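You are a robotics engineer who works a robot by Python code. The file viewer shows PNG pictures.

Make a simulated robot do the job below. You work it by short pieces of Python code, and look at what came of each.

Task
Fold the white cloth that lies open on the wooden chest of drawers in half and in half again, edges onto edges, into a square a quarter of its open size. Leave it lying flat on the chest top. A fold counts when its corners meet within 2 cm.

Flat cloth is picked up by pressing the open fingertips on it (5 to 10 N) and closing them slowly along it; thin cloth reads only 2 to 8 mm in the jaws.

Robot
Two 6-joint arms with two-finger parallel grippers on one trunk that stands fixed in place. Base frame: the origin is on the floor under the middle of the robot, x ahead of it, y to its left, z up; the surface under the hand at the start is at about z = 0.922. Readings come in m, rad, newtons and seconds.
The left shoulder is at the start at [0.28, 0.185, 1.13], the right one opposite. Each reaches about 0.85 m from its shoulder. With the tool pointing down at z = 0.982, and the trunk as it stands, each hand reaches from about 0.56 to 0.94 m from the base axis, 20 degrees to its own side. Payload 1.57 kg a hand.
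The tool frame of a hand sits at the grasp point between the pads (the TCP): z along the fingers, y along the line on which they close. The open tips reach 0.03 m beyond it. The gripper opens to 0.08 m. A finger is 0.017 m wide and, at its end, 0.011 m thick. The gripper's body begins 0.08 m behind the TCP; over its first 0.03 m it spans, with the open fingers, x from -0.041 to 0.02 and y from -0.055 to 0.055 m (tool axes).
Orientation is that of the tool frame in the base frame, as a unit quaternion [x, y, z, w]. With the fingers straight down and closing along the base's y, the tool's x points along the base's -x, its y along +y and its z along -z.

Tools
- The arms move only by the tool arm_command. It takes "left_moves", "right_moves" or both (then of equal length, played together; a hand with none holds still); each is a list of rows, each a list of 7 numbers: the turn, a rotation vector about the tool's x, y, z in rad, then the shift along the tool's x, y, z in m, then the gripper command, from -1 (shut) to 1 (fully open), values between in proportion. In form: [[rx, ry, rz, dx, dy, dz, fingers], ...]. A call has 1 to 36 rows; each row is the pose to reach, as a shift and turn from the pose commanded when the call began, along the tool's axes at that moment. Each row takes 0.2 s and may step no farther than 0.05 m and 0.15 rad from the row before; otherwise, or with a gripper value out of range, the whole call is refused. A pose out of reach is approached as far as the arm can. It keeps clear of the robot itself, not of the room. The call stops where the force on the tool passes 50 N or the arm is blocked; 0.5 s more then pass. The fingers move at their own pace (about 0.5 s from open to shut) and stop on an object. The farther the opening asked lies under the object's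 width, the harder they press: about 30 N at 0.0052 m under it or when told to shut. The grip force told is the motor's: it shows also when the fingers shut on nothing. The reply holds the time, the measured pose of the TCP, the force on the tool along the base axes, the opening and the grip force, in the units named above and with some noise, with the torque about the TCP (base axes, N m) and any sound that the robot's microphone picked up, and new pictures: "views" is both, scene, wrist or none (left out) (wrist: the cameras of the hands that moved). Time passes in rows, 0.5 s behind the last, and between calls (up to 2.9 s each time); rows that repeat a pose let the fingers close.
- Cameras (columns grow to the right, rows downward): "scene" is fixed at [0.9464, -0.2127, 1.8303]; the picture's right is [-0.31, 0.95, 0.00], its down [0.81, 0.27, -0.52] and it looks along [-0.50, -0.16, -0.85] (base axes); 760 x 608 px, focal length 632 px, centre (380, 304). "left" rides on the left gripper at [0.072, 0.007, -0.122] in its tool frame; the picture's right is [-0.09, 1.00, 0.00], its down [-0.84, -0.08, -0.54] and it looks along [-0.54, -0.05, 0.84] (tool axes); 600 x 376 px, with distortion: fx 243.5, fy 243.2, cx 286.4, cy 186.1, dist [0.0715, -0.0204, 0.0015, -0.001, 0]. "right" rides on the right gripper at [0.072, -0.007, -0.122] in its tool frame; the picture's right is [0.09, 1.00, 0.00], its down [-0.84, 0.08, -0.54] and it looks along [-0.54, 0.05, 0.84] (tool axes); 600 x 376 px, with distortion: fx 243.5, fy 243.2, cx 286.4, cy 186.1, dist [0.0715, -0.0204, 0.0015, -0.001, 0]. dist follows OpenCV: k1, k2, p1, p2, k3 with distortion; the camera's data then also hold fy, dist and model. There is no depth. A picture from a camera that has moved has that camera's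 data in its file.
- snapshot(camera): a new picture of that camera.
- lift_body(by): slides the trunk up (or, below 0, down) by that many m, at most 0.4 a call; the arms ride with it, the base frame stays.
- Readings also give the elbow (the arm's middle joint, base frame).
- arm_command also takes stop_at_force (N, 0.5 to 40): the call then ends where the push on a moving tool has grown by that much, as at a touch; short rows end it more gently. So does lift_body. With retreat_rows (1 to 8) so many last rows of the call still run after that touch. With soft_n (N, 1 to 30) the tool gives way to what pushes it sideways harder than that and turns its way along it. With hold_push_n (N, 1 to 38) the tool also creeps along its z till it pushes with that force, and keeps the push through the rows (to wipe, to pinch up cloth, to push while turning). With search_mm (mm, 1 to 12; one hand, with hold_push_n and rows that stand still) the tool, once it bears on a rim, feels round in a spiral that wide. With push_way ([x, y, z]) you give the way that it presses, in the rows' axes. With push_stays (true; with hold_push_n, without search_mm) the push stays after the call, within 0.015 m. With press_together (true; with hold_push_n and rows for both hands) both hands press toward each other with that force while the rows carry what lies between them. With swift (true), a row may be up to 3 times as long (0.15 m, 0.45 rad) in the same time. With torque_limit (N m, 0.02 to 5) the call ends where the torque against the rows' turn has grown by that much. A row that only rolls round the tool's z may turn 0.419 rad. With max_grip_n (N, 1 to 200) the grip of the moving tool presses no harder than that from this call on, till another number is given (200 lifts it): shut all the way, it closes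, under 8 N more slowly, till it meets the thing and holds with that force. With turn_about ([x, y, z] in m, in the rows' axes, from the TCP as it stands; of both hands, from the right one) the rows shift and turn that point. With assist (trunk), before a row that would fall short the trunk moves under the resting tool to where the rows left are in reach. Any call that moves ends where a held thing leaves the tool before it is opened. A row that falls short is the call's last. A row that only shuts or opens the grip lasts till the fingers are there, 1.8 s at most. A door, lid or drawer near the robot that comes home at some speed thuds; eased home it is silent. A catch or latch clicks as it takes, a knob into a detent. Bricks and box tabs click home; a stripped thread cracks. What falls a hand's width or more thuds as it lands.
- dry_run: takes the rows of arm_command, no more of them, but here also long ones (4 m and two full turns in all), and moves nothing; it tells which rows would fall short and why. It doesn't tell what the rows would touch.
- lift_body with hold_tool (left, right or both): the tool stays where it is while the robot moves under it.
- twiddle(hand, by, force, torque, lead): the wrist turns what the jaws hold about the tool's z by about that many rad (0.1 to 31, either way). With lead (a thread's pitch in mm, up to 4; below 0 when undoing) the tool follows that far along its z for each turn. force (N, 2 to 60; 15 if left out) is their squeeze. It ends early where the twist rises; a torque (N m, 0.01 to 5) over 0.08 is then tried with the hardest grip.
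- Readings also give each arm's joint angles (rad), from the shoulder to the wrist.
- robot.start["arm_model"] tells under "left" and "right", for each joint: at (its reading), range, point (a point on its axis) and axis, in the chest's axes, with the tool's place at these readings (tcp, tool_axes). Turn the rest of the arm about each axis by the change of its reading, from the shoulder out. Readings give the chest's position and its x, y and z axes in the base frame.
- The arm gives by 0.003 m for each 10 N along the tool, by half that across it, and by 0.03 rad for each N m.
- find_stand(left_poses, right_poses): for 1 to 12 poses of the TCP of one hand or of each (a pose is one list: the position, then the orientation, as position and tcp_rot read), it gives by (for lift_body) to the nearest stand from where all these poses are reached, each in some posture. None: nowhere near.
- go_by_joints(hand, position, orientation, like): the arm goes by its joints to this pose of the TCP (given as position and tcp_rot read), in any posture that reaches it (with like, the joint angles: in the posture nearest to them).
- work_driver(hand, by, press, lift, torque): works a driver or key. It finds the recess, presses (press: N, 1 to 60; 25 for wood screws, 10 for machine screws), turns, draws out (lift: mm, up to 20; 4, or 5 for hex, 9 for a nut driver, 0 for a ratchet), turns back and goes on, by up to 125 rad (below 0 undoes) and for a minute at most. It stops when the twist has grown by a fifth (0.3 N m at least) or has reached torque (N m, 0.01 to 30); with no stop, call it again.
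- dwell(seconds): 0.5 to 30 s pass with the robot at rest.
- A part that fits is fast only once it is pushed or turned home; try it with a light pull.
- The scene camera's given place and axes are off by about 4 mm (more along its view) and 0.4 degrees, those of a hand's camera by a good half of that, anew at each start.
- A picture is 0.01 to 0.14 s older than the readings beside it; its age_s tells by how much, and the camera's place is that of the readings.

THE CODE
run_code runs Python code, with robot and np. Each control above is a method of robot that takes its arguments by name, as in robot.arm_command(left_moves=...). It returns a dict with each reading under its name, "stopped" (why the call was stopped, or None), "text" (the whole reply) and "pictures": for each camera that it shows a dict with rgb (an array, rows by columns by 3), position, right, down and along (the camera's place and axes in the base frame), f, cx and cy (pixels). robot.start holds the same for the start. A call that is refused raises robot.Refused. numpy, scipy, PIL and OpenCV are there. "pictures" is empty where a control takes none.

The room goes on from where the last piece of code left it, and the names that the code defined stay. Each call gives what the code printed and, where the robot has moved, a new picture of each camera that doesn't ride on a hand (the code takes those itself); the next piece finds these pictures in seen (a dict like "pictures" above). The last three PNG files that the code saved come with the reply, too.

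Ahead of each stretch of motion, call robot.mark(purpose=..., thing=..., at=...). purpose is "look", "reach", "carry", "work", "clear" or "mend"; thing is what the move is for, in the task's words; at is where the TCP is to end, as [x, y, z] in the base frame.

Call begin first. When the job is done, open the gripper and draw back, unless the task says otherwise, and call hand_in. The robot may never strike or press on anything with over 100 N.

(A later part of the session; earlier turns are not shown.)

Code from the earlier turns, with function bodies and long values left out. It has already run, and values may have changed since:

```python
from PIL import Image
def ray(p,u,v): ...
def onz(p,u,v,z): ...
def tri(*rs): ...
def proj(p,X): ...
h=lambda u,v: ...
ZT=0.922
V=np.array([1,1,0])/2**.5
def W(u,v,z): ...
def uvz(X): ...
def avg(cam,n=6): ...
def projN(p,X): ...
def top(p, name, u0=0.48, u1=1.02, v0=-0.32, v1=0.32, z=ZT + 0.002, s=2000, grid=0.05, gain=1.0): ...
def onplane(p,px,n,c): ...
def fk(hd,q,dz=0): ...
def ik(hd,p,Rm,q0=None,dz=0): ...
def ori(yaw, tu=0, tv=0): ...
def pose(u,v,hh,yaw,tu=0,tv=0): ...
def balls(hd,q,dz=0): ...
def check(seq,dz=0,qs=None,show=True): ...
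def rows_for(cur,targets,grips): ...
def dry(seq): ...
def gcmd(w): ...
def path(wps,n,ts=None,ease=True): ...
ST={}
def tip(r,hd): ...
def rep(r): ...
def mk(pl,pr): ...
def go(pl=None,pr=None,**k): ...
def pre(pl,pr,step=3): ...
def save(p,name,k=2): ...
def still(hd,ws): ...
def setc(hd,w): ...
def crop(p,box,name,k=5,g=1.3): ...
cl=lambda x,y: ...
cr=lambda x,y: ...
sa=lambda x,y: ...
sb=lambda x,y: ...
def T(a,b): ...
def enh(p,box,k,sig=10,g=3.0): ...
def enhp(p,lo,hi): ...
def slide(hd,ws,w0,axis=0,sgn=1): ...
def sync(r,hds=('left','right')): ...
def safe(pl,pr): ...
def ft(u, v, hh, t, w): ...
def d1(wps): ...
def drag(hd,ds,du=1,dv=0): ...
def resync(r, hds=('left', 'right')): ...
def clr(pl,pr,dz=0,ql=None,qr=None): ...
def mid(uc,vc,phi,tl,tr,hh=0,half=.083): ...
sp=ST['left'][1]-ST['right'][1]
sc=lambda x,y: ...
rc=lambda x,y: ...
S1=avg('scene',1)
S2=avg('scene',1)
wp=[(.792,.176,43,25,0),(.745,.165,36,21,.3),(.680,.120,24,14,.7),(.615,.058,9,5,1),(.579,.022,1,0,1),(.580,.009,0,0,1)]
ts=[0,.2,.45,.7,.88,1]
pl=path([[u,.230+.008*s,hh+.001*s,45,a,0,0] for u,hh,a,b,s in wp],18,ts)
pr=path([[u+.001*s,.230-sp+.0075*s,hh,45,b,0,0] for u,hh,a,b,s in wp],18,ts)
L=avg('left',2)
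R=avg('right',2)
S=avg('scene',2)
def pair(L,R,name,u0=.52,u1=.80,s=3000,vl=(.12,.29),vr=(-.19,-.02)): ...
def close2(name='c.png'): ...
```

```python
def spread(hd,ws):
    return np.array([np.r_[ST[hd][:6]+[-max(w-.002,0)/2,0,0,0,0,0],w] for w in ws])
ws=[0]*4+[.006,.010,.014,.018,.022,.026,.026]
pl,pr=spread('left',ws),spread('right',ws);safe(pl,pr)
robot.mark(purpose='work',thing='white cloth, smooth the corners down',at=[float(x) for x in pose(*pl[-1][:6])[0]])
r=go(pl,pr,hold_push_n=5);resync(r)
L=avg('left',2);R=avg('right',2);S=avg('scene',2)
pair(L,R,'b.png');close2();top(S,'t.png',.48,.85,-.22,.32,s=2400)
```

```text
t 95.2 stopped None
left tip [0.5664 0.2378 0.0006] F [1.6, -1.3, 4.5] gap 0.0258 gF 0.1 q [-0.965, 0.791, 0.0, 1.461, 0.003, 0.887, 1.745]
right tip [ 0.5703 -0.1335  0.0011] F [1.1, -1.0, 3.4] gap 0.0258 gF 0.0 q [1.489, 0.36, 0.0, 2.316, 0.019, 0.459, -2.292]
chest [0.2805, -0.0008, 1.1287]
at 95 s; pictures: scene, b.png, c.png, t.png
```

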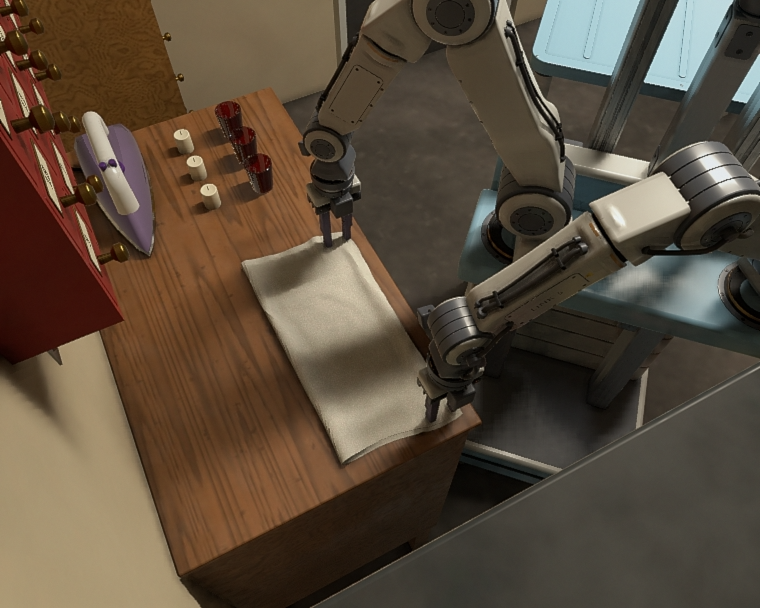

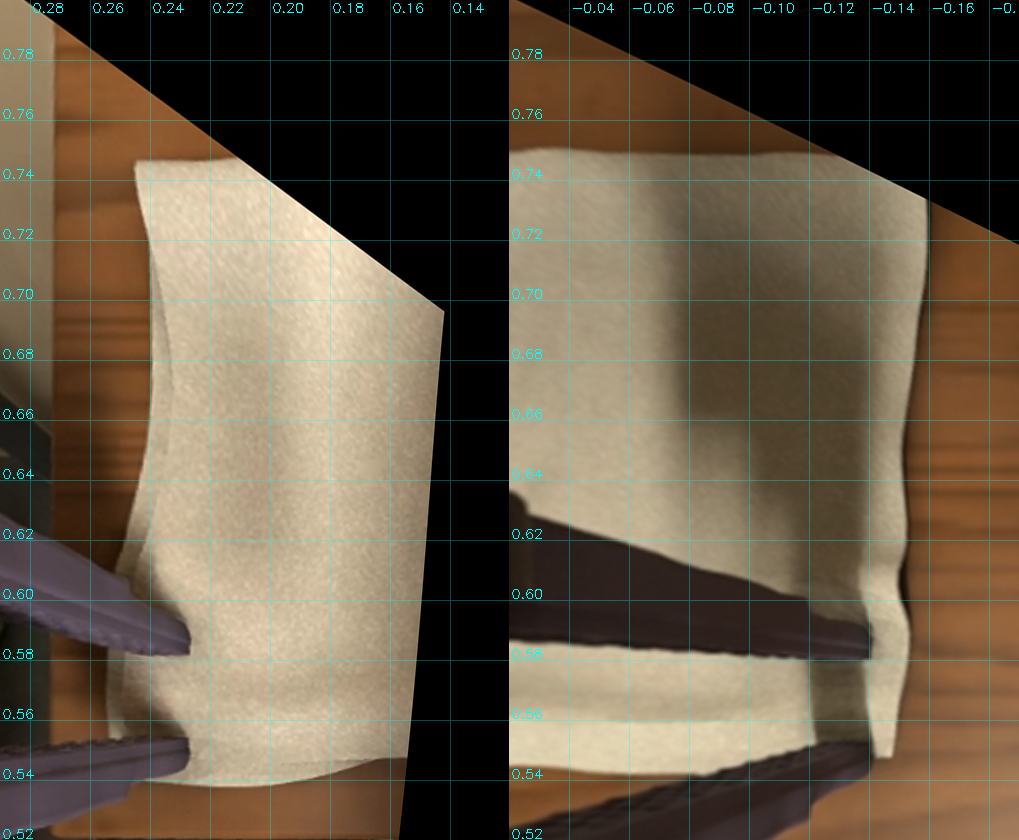

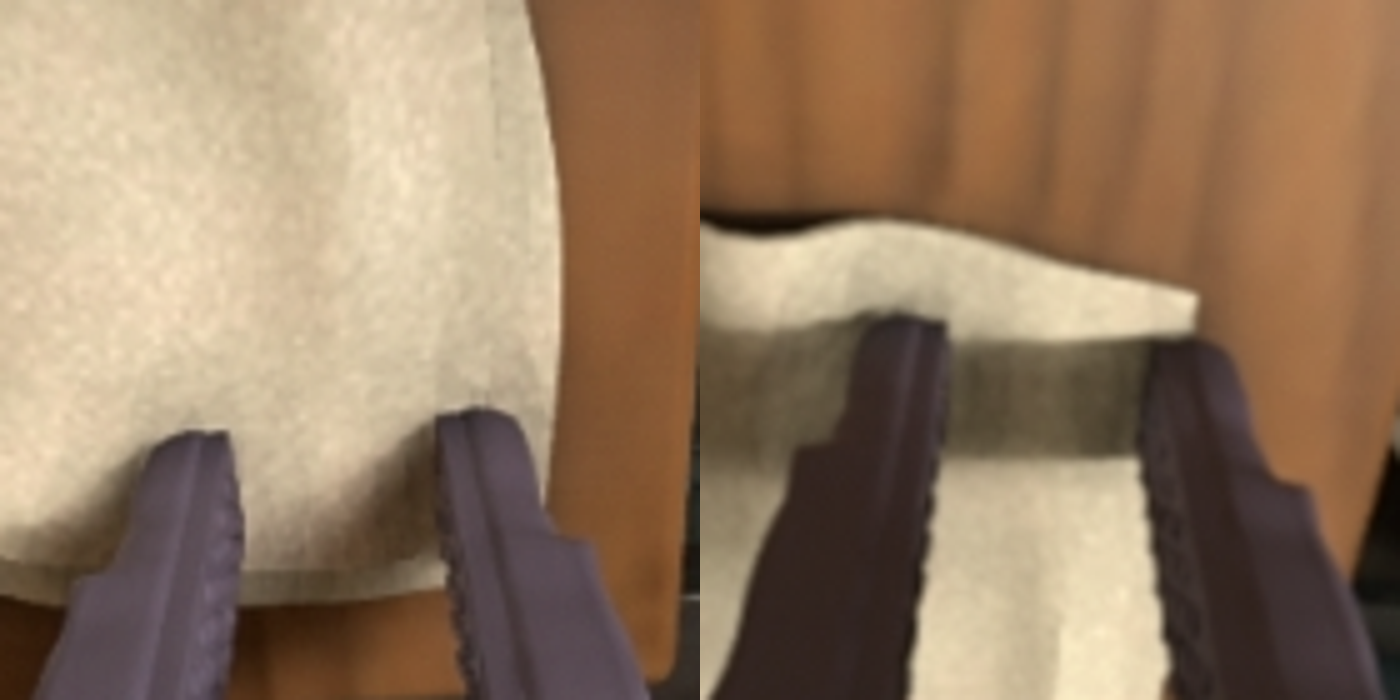

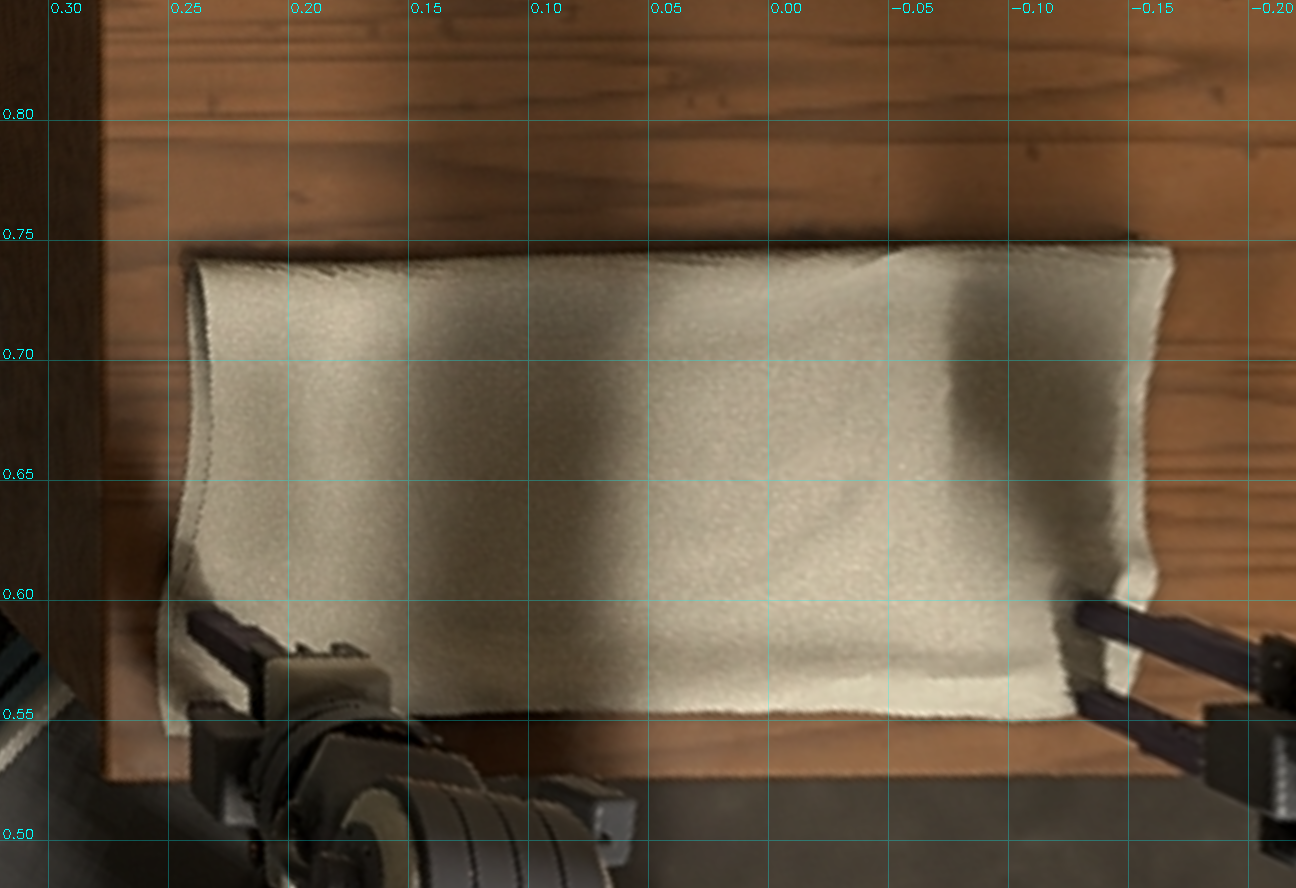

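```python
l0=ST['left'].copy(); r0=ST['right'].copy()
pl=path([l0,[.566,.234,.03,41,0,0,.028],[.570,.15,.062,0,0,0,.036],[.570,.065,.06,-45,0,0,.036]],16,[0,.2,.6,1])
pr=path([r0,[.571,-.135,.03,41,0,0,.028],[.62,-.165,.06,0,0,0,.036],[.67,-.18,.06,-45,0,0,.036]],16,[0,.2,.6,1])
pre(pl,pr,3)
for pk in [(.67,-.18),(.62,-.18),(.60,-.19),(.72,-.15)]:
    print(pk,[clr(pose(.568,.049,0,-45,t),pose(*pk,.06,-45)) for t in (0,-8)],[clr(pose(.568,.049,0,-45,0),pose(*pk,.06,-45),dz) for dz in (-.08,.08)])
print(dry([(pose(*pl[-1][:6]),pose(*pr[-1][:6])),(pose(.568,.049,0,-45),pose(*pr[-1][:6])),(pose(.568,.049,0.01,-45,5,-38),pose(.72,-.08,.05,-45)),(pose(.568,.049,0.01,-45,5,-38),pose(.727,.045,0,-45))]))
print(clr(pose(.568,.049,0.01,-45,5,-38),pose(.727,.045,0,-45)))
```

```text
0        err 0.000 0.000 arms 0.134 17  6 cab 0.275 shelf 0.067 [-0.96  0.79  1.46  0.    0.89  1.75] [ 1.48  0.36  2.31 -0.    0.48 -2.26]
3        err 0.000 0.000 arms 0.132 17  6 cab 0.265 shelf 0.067 [-0.97  0.75  1.44  0.    0.95  1.69] [ 1.48  0.3   2.29 -0.    0.56 -2.2 ]
6        err 0.000 0.000 arms 0.108 17  7 cab 0.238 shelf 0.067 [-1.04  0.74  1.36  0.    1.04  1.43] [ 1.47  0.3   2.17 -0.    0.68 -1.86]
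9        err 0.000 0.000 arms 0.068 18  7 cab 0.201 shelf 0.067 [-1.15  0.8   1.22  0.    1.12  1.03] [ 1.45  0.37  2.01 -0.    0.76 -1.33]
12       err 0.000 0.000 arms 0.037 18  7 cab 0.177 shelf 0.067 [-1.22  0.86  1.1   0.    1.18  0.69] [ 1.43  0.44  1.9  -0.    0.81 -0.9 ]
15       err 0.000 0.000 arms 0.018 18  7 cab 0.162 shelf 0.067 [-1.27  0.91  1.01  0.    1.22  0.48] [ 1.41  0.47  1.84 -0.    0.83 -0.63]
every row is in reach
(0.67, -0.18) [(np.float64(0.004), (17, 6), np.float64(0.0), np.float64(1.03)), (np.float64(0.015), (16, 5), np.float64(0.0), np.float64(0.71))] [(np.float64(0.006), (17, 7), np.float64(0.0), np.float64(0.92)), (np.float64(0.002), (16, 5), np.float64(0.0), np.float64(1.04))]
(0.62, -0.18) [(np.float64(0.007), (17, 6), np.float64(0.0), np.float64(1.03)), (np.float64(0.016), (15, 5), np.float64(0.0), np.float64(0.71))] [(np.float64(0.007), (17, 7), np.float64(0.0), np.float64(0.92)), (np.float64(0.005), (16, 5), np.float64(0.0), np.float64(1.04))]
(0.6, -0.19) [(np.float64(0.01), (17, 6), np.float64(0.0), np.float64(1.03)), (np.float64(0.017), (15, 5), np.float64(0.0), np.float64(0.71))] [(np.float64(0.009), (17, 7), np.float64(0.0), np.float64(0.92)), (np.float64(0.007), (16, 5), np.float64(0.0), np.float64(1.04))]
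(0.72, -0.15) [(np.float64(-0.003), (17, 6), np.float64(0.0), np.float64(1.03)), (np.float64(0.009), (16, 6), np.float64(0.0), np.float64(0.71))] [(np.float64(-0.003), (18, 8), np.float64(0.0), np.float64(0.92)), (np.float64(-0.003), (16, 5), np.float64(0.0), np.float64(1.04))]
every row is in reach
(np.float64(0.046), (27, 35), np.float64(0.0), np.float64(1.54))
at 95 s; pictures: scene
```

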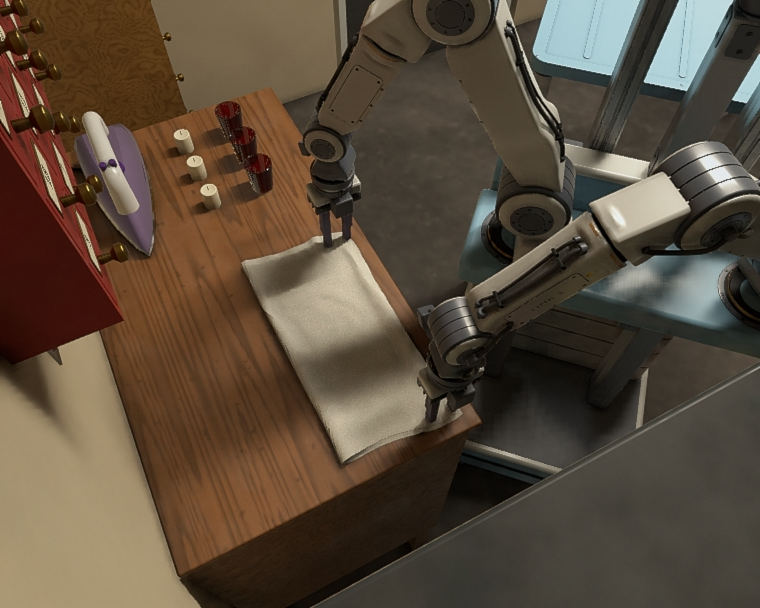

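```python
pr=path([r0,[.571,-.135,.03,41,0,0,.028],[.612,-.165,.06,0,0,0,.036],[.65,-.18,.06,-45,0,0,.036]],16,[0,.2,.6,1])
safe(pl,pr)
robot.mark(purpose='reach',thing='white cloth, middle of the folded strip',at=[float(x) for x in pose(*pl[-1][:6])[0]])
r=go(pl,pr)
L=avg('left',4);R=avg('right',4);S=avg('scene',6)
top(S,'t.png',.50,.80,-.22,.30,s=2600,grid=.02,z=ZT+.004)
top(L,'l.png',.50,.80,-.22,.30,s=2600,grid=.02,z=ZT+.004,gain=1.2)
top(R,'r.png',.50,.80,-.22,.30,s=2600,grid=.02,z=ZT+.004)
```

```text
Traceback (most recent call last):
  File "code33", line 5, in <module>
    r=go(pl,pr)
  File "code7", line 24, in go
    r=robot.arm_command(**mk(pl,pr),**k)
Refused: row 7 steps farther than a row can; nothing moved
at 95 s; pictures: scene
```

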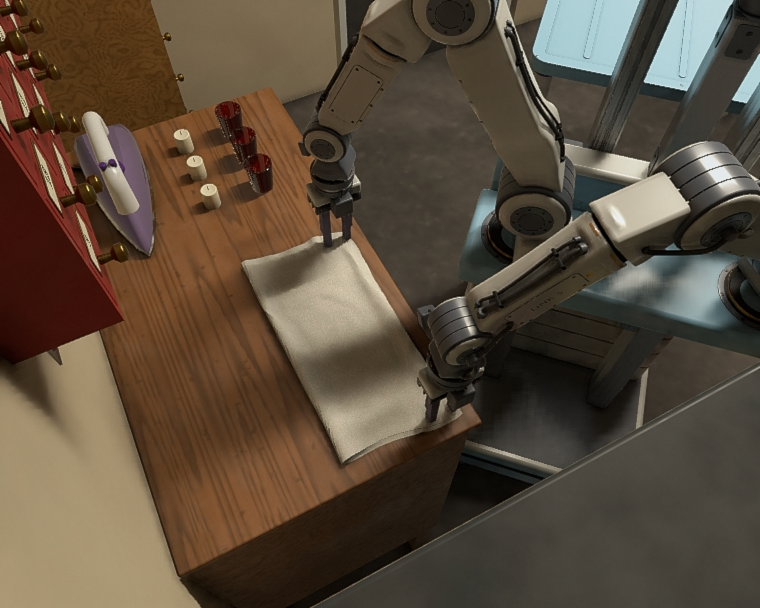

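```python
pl=path([l0,[.566,.234,.026,39,0,0,.028],[.570,.15,.062,-3,0,0,.036],[.570,.065,.06,-45,0,0,.036]],19,[0,.15,.57,1])
pr=path([r0,[.571,-.135,.026,39,0,0,.028],[.612,-.165,.06,-3,0,0,.036],[.65,-.18,.06,-45,0,0,.036]],19,[0,.15,.57,1])
print(np.abs(np.diff(pl[:,3])).max())
safe(pl,pr)
robot.mark(purpose='reach',thing='white cloth, middle of the folded strip',at=[float(x) for x in pose(*pl[-1][:6])[0]])
r=go(pl,pr)
L=avg('left',4);R=avg('right',4);S=avg('scene',6)
top(S,'t.png',.50,.80,-.22,.30,s=2600,grid=.02,z=ZT+.004)
top(L,'l.png',.50,.80,-.22,.30,s=2600,grid=.02,z=ZT+.004,gain=1.2)
top(R,'r.png',.50,.80,-.22,.30,s=2600,grid=.02,z=ZT+.004)
```

```text
7.960421903960713
t 99.4 stopped None
left tip [0.5691 0.0662 0.0616] F [0.2, -0.6, 0.4] gap 0.0366 gF 0.1 q [-1.267, 0.904, 0.0, 1.011, 0.002, 1.227, 0.482]
right tip [ 0.6484 -0.1798  0.0594] F [-0.5, 0.0, 0.0] gap 0.036 gF 0.1 q [1.445, 0.428, 0.0, 1.909, 0.007, 0.805, -0.661]
chest [0.2806, -0.001, 1.1287]
at 99 s; pictures: scene, t.png, l.png, r.png
```

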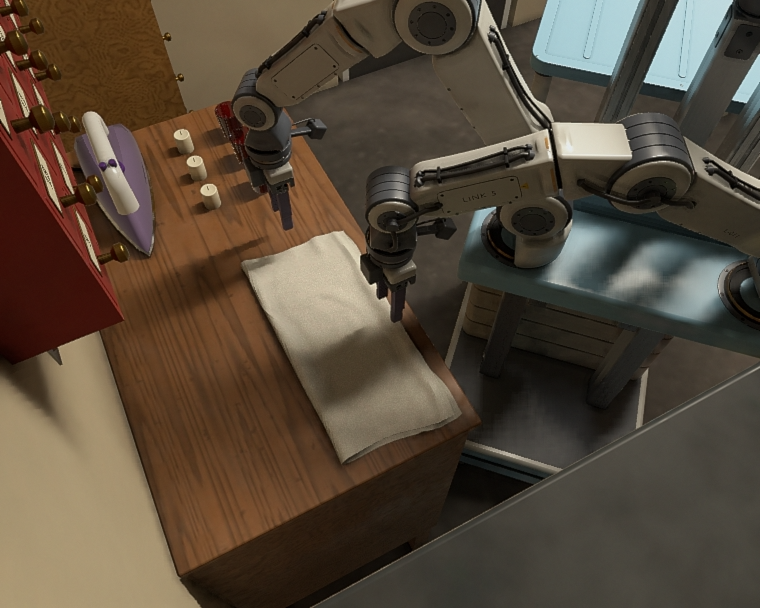

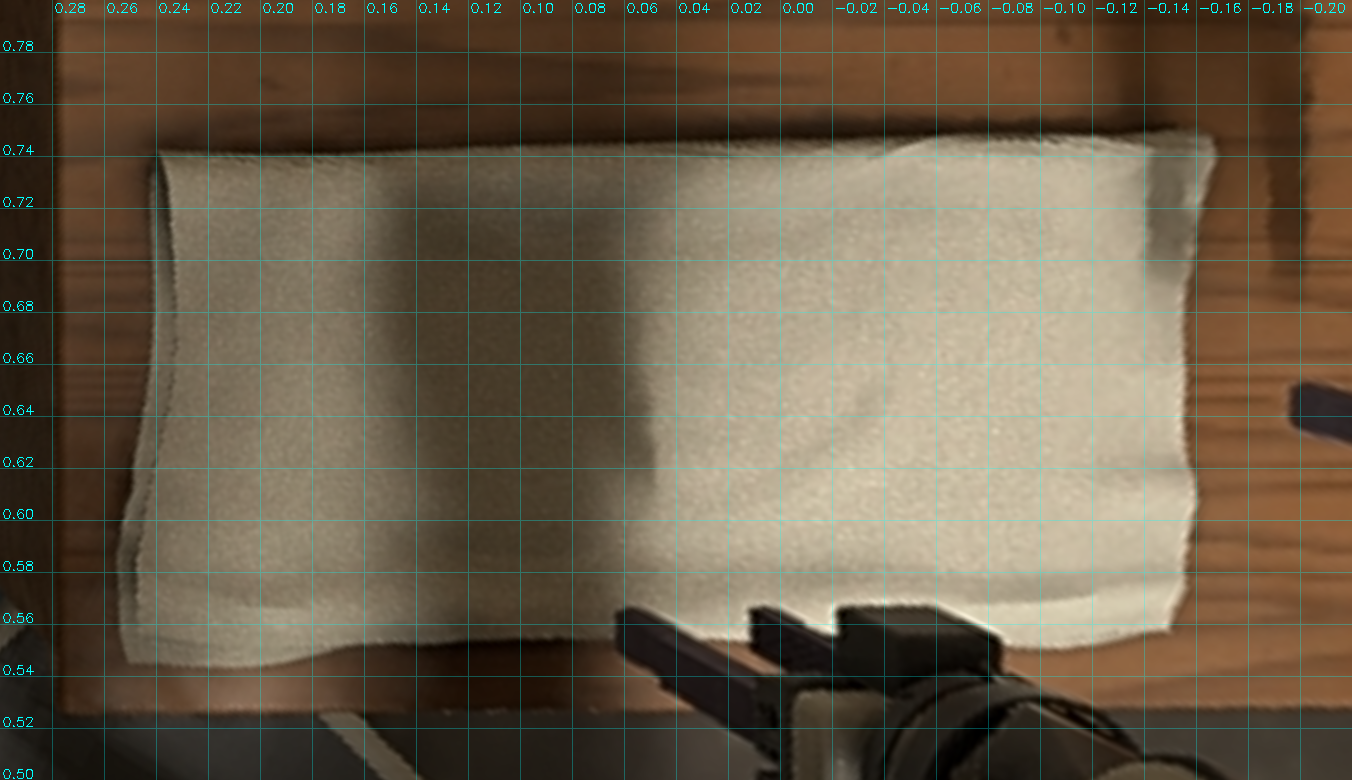

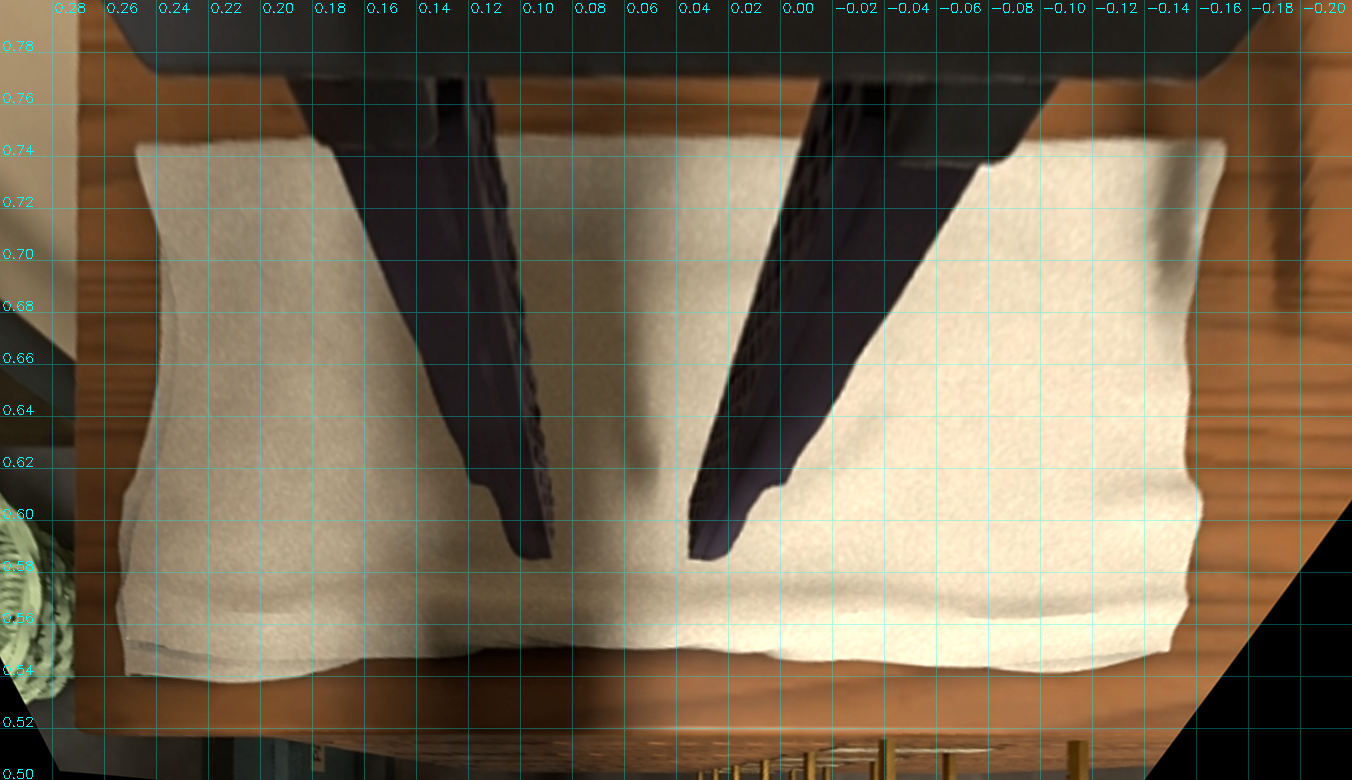

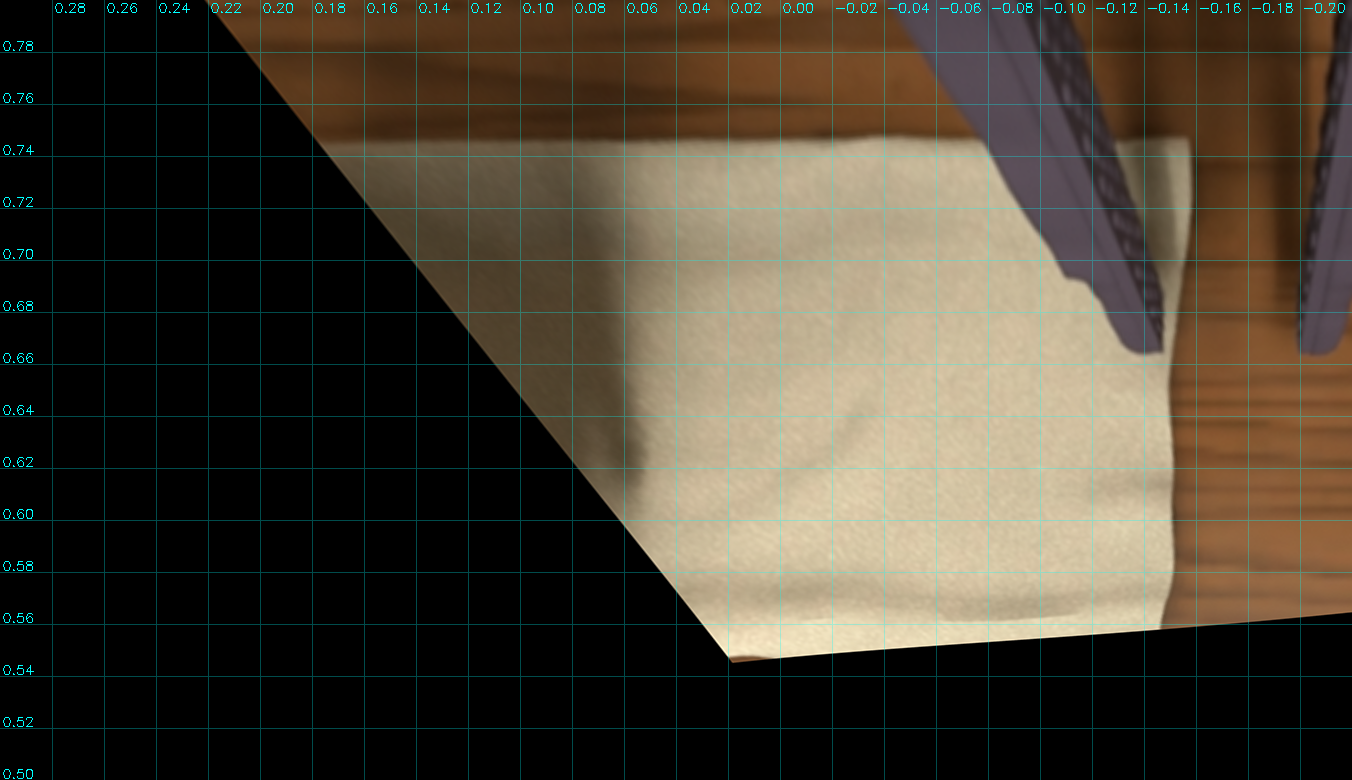

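```python
pl=path([ST['left'],[.570,.051,.025,-45,0,0,.036],[.570,.0485,.008,-45,0,0,.036]],6,[0,.6,1])
safe(pl,None)
r=go(pl,None)
L0=avg('left',2); top(L0,'a.png',.50,.70,-.22,.30,s=2600,grid=.02,z=ZT+.004,gain=1.2)
```

```text
t 101.3 stopped None
left tip [0.5679 0.0495 0.0092] F [0.0, 0.3, 0.5] gap 0.0356 gF 0.0 q [-1.295, 1.0, 0.0, 1.009, 0.002, 1.134, 0.51]
right tip [ 0.6484 -0.1798  0.0596] F [0.6, 0.5, -1.1] gap 0.036 gF 0.0 q [1.445, 0.426, 0.0, 1.909, 0.007, 0.805, -0.663]
chest [0.2806, -0.001, 1.1287]
at 101 s; pictures: scene, a.png
```

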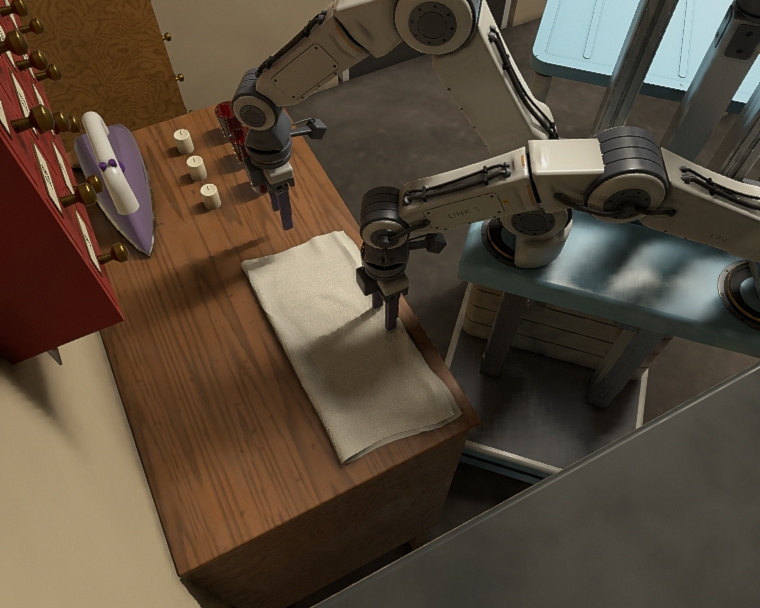

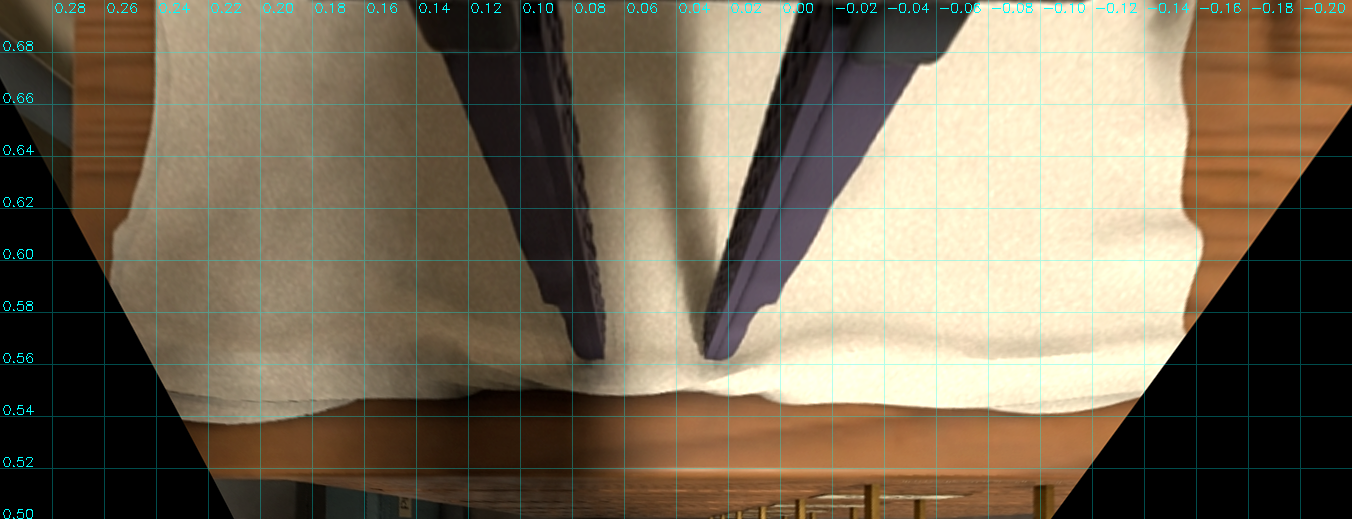

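```python
ws=[.036]*4+[.029,.022,.015,.008,0,0]
robot.mark(purpose='work',thing='white cloth, pinch the middle of the open edge',at=[float(x) for x in pose(.568,.0495,0.002,-45)[0]])
r=go(still('left',ws),None,hold_push_n=7);resync(r,['left']);ST['left'][6]=0
L=avg('left',2);R=avg('right',2);S=avg('scene',4)
top(S,'t.png',.50,.80,-.22,.30,s=2600,grid=.02,z=ZT+.004)
save(L,'l.png')
top(R,'r.png',.50,.80,-.22,.30,s=2600,grid=.02,z=ZT+.004)
```

```text
t 109.3 stopped None
left tip [0.5692 0.0483 0.0022] F [1.9, -0.5, 5.2] gap 0.0065 gF 3.0 q [-1.297, 1.004, 0.0, 1.021, -0.005, 1.114, 0.515]
right tip [ 0.6483 -0.1798  0.0597] F [-0.1, 0.1, -0.1] gap 0.036 gF 0.2 q [1.445, 0.426, 0.0, 1.909, 0.007, 0.805, -0.663]
chest [0.2805, -0.0009, 1.1287]
at 109 s; pictures: scene, t.png, l.png, r.png
```

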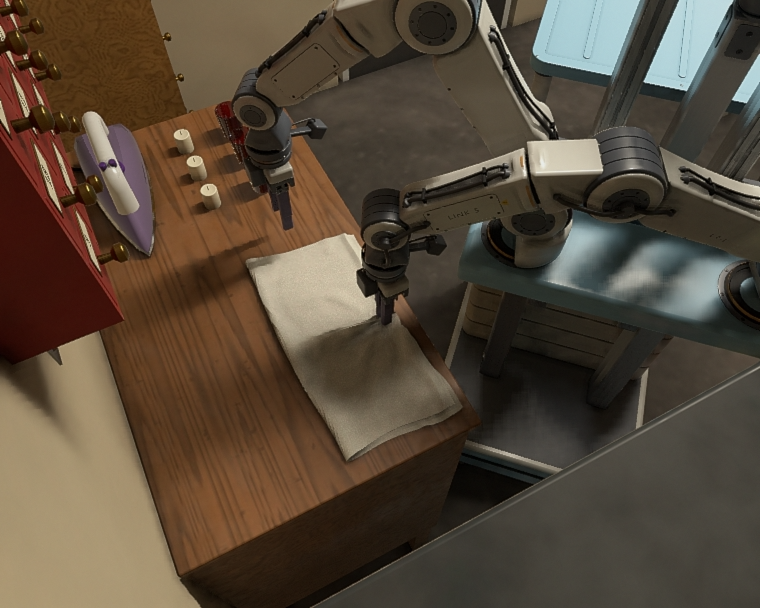

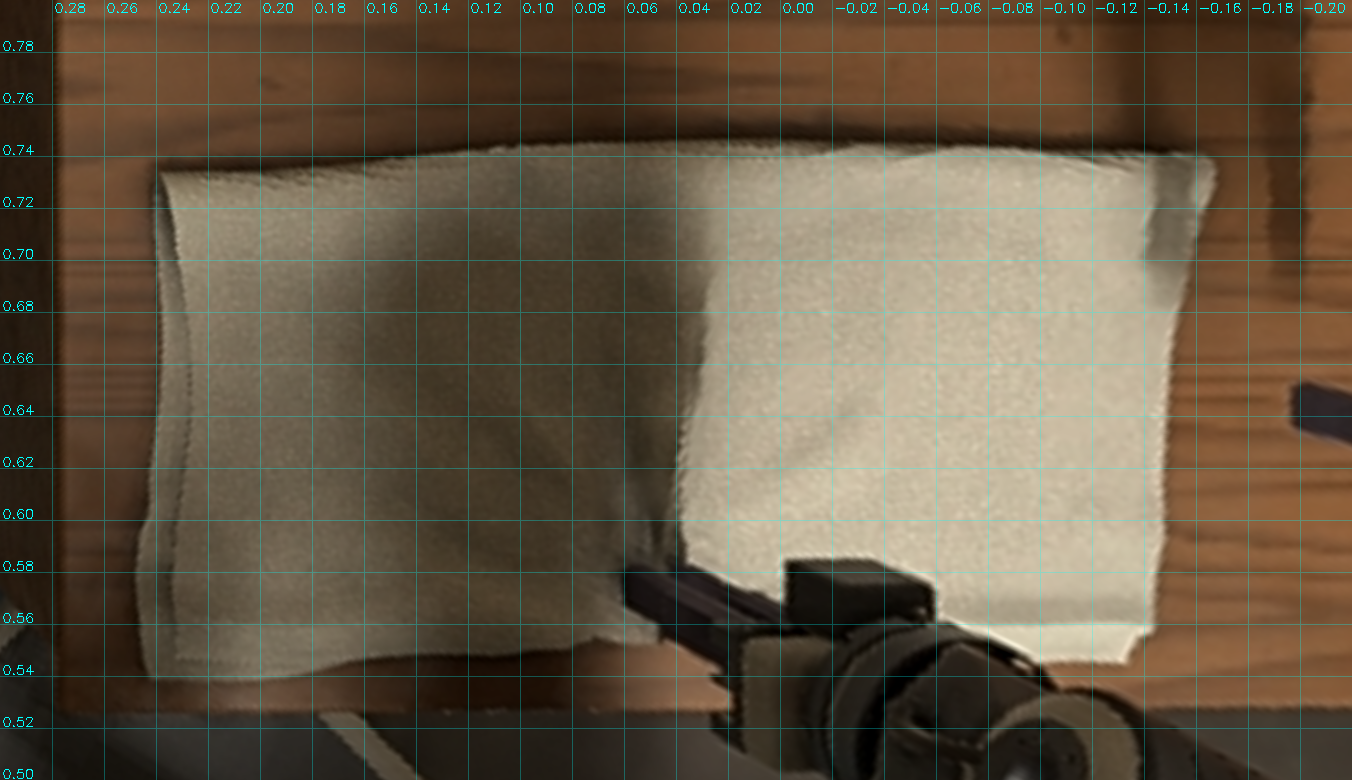

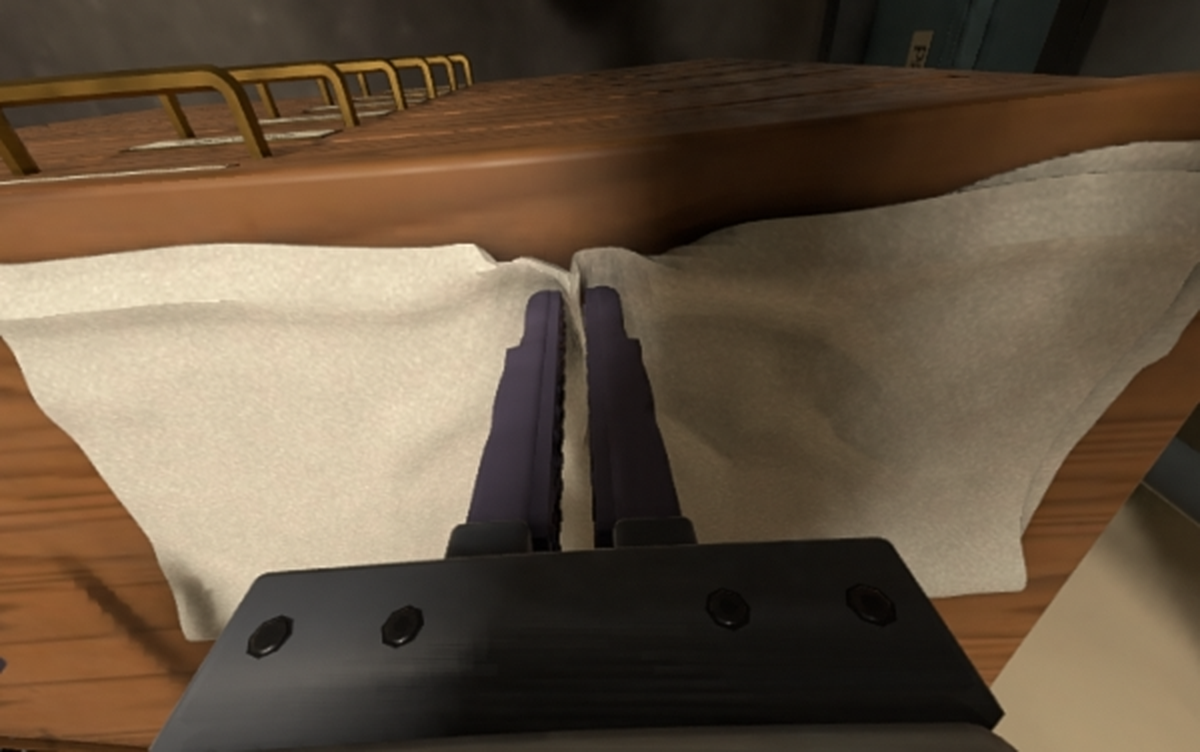

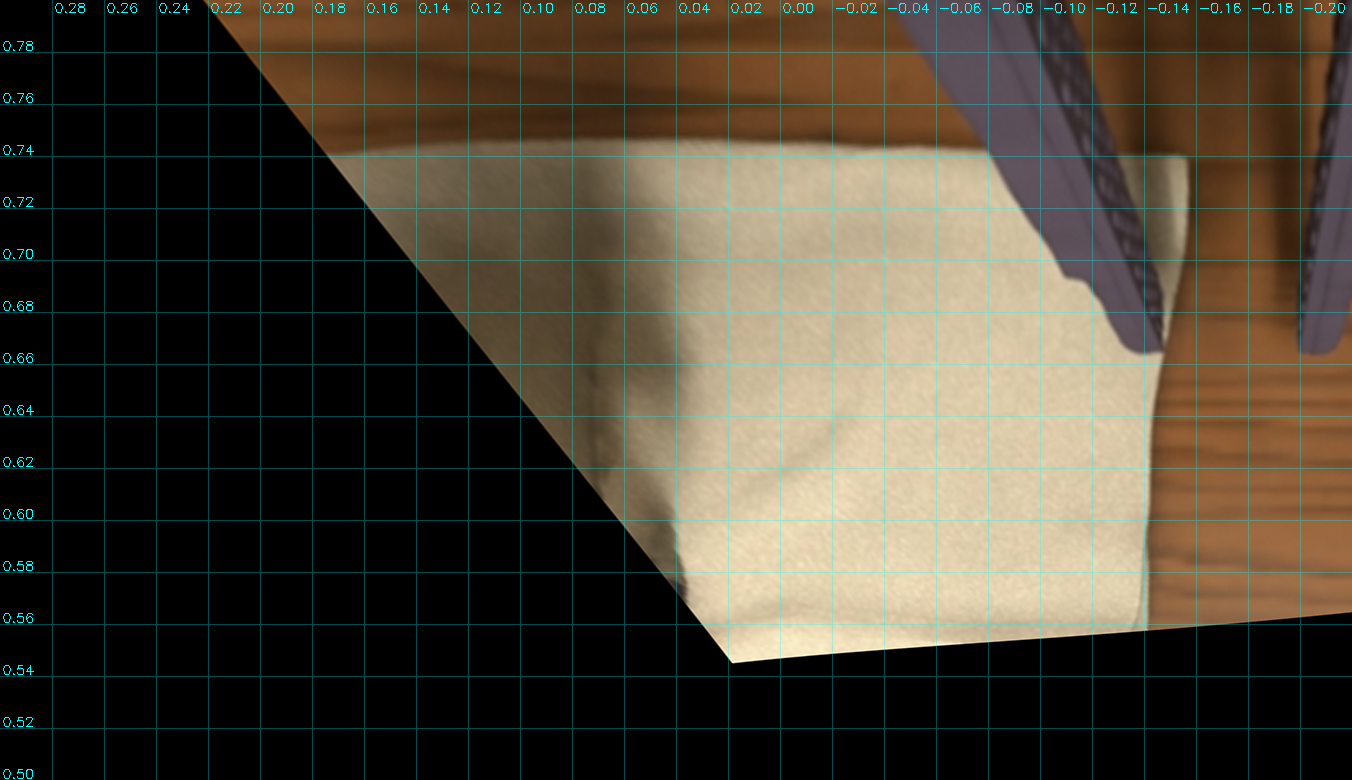

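```python
print(r['text'][:700])
x=robot.snapshot(camera='left'); print(x['text'][:600])
L=avg('left',6)
crop(L,(220,100,360,210),'c.png',9,1.4)
```

```text
time: 109.3
left_position: [0.4364, -0.3682, 0.9542]
left_tcp_rot: [0.381, 0.925, -0.001, 0.004]
left_force: [1.9, -0.5, 5.2]
left_mean force: [0.26, 0.01, 6.58]
left_ft_torque: [0.05, 0.0, -0.01]
left_finger_gap: 0.0065
left_grasp_force: 3.0
left_joint angles: [-1.297, 1.004, 0.0, 1.021, -0.005, 1.114, 0.515]
left_elbow: [0.362, -0.098, 1.2769]
right_position: [0.3311, -0.5855, 1.0117]
right_tcp_rot: [0.383, 0.924, 0.001, 0.003]
right_force: [-0.1, 0.1, -0.1]
right_mean force: [0.08, -0.07, 0.09]
right_ft_torque: [-0.01, 0.0, -0.01]
right_finger_gap: 0.036
right_grasp_force: 0.2
right_joint angles: [1.445, 0.426, 0.0, 1.909, 0.007, 0.805, -0.663]
right_elbow: [0.3035, -0.3514, 1.4151]
left 
taken
at 109 s; pictures: c.png
```

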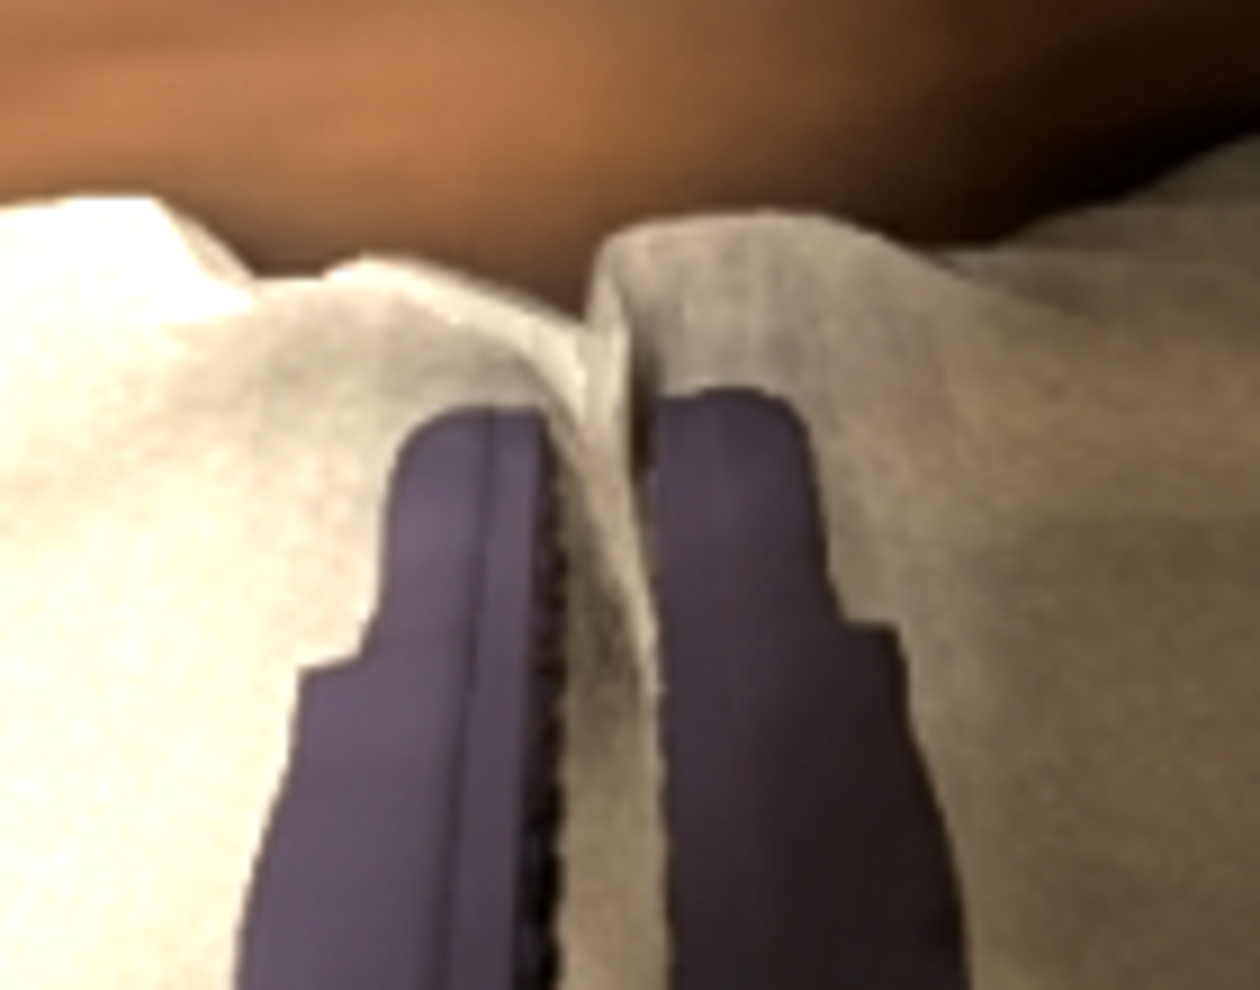

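```python
l0=ST['left'].copy(); r0=ST['right'].copy()
pl=path([l0,[l0[0],l0[1]+.001,.008,-45,2,-17,0],[l0[0],l0[1]+.002,.012,-45,4,-33,0],[l0[0],l0[1]+.002,.013,-45,5,-36,0]],15,[0,.3,.65,1])
pr=path([r0,[.67,-.14,.06,-45,0,0,.036],[.71,-.03,.055,-45,0,0,.036],[.727,.047,.035,-45,0,0,.036]],15,[0,.3,.65,1])
pre(pl,pr,2);safe(pl,pr)
robot.mark(purpose='reach',thing='white cloth, middle of the folded edge',at=[float(x) for x in pose(*pr[-1][:6])[0]])
r=go(pl,pr)
L=avg('left',3);R=avg('right',3);S=avg('scene',4)
top(S,'t.png',.50,.80,-.22,.30,s=2600,grid=.02,z=ZT+.004)
save(L,'l.png')
top(R,'r.png',.50,.80,-.22,.30,s=2600,grid=.02,z=ZT+.007)
```

```text
0        err 0.000 0.000 arms 0.010 17  6 cab 0.179 shelf 0.067 [-1.28  0.99  1.06  0.03  1.08  0.48] [ 1.43  0.43  1.9  -0.    0.81 -0.65]
2        err 0.000 0.000 arms 0.026 17  6 cab 0.173 shelf 0.067 [-1.24  0.93  1.17  0.15  0.96  0.37] [ 1.4   0.43  1.91 -0.    0.8  -0.62]
4        err 0.000 0.000 arms 0.045 18  6 cab 0.163 shelf 0.067 [-1.18  0.88  1.3   0.33  0.85  0.19] [ 1.34  0.42  1.93 -0.    0.8  -0.55]
6        err 0.000 0.000 arms 0.064 18  6 cab 0.146 shelf 0.067 [-1.12  0.85  1.41  0.6   0.77 -0.08] [ 1.21  0.41  1.95 -0.    0.78 -0.42]
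8        err 0.000 0.000 arms 0.074 17  6 cab 0.129 shelf 0.067 [-1.07  0.84  1.48  0.82  0.75 -0.32] [ 1.05  0.41  1.96  0.    0.77 -0.26]
10       err 0.000 0.000 arms 0.072 17  7 cab 0.123 shelf 0.067 [-1.05  0.84  1.51  0.89  0.75 -0.39] [ 0.94  0.43  1.96  0.    0.76 -0.16]
12       err 0.000 0.000 arms 0.062 27 35 cab 0.123 shelf 0.067 [-1.05  0.84  1.52  0.93  0.75 -0.43] [ 0.87  0.45  1.95  0.    0.74 -0.09]
14       err 0.000 0.000 arms 0.054 27 35 cab 0.125 shelf 0.067 [-1.05  0.84  1.52  0.94  0.75 -0.44] [ 0.83  0.47  1.95  0.    0.72 -0.05]
every row is in reach
t 112.7 stopped None
left tip [0.5683 0.0508 0.0108] F [-0.4, -0.1, -0.3] gap 0.0027 gF 30.3 q [-1.047, 0.838, 0.0, 1.527, 0.934, 0.744, -0.44]
right tip [0.725  0.0464 0.0377] F [0.3, 0.2, -0.1] gap 0.036 gF 0.0 q [0.838, 0.452, 0.0, 1.963, 0.003, 0.723, -0.054]
chest [0.2806, -0.0009, 1.1287]
at 113 s; pictures: scene, t.png, l.png, r.png
```

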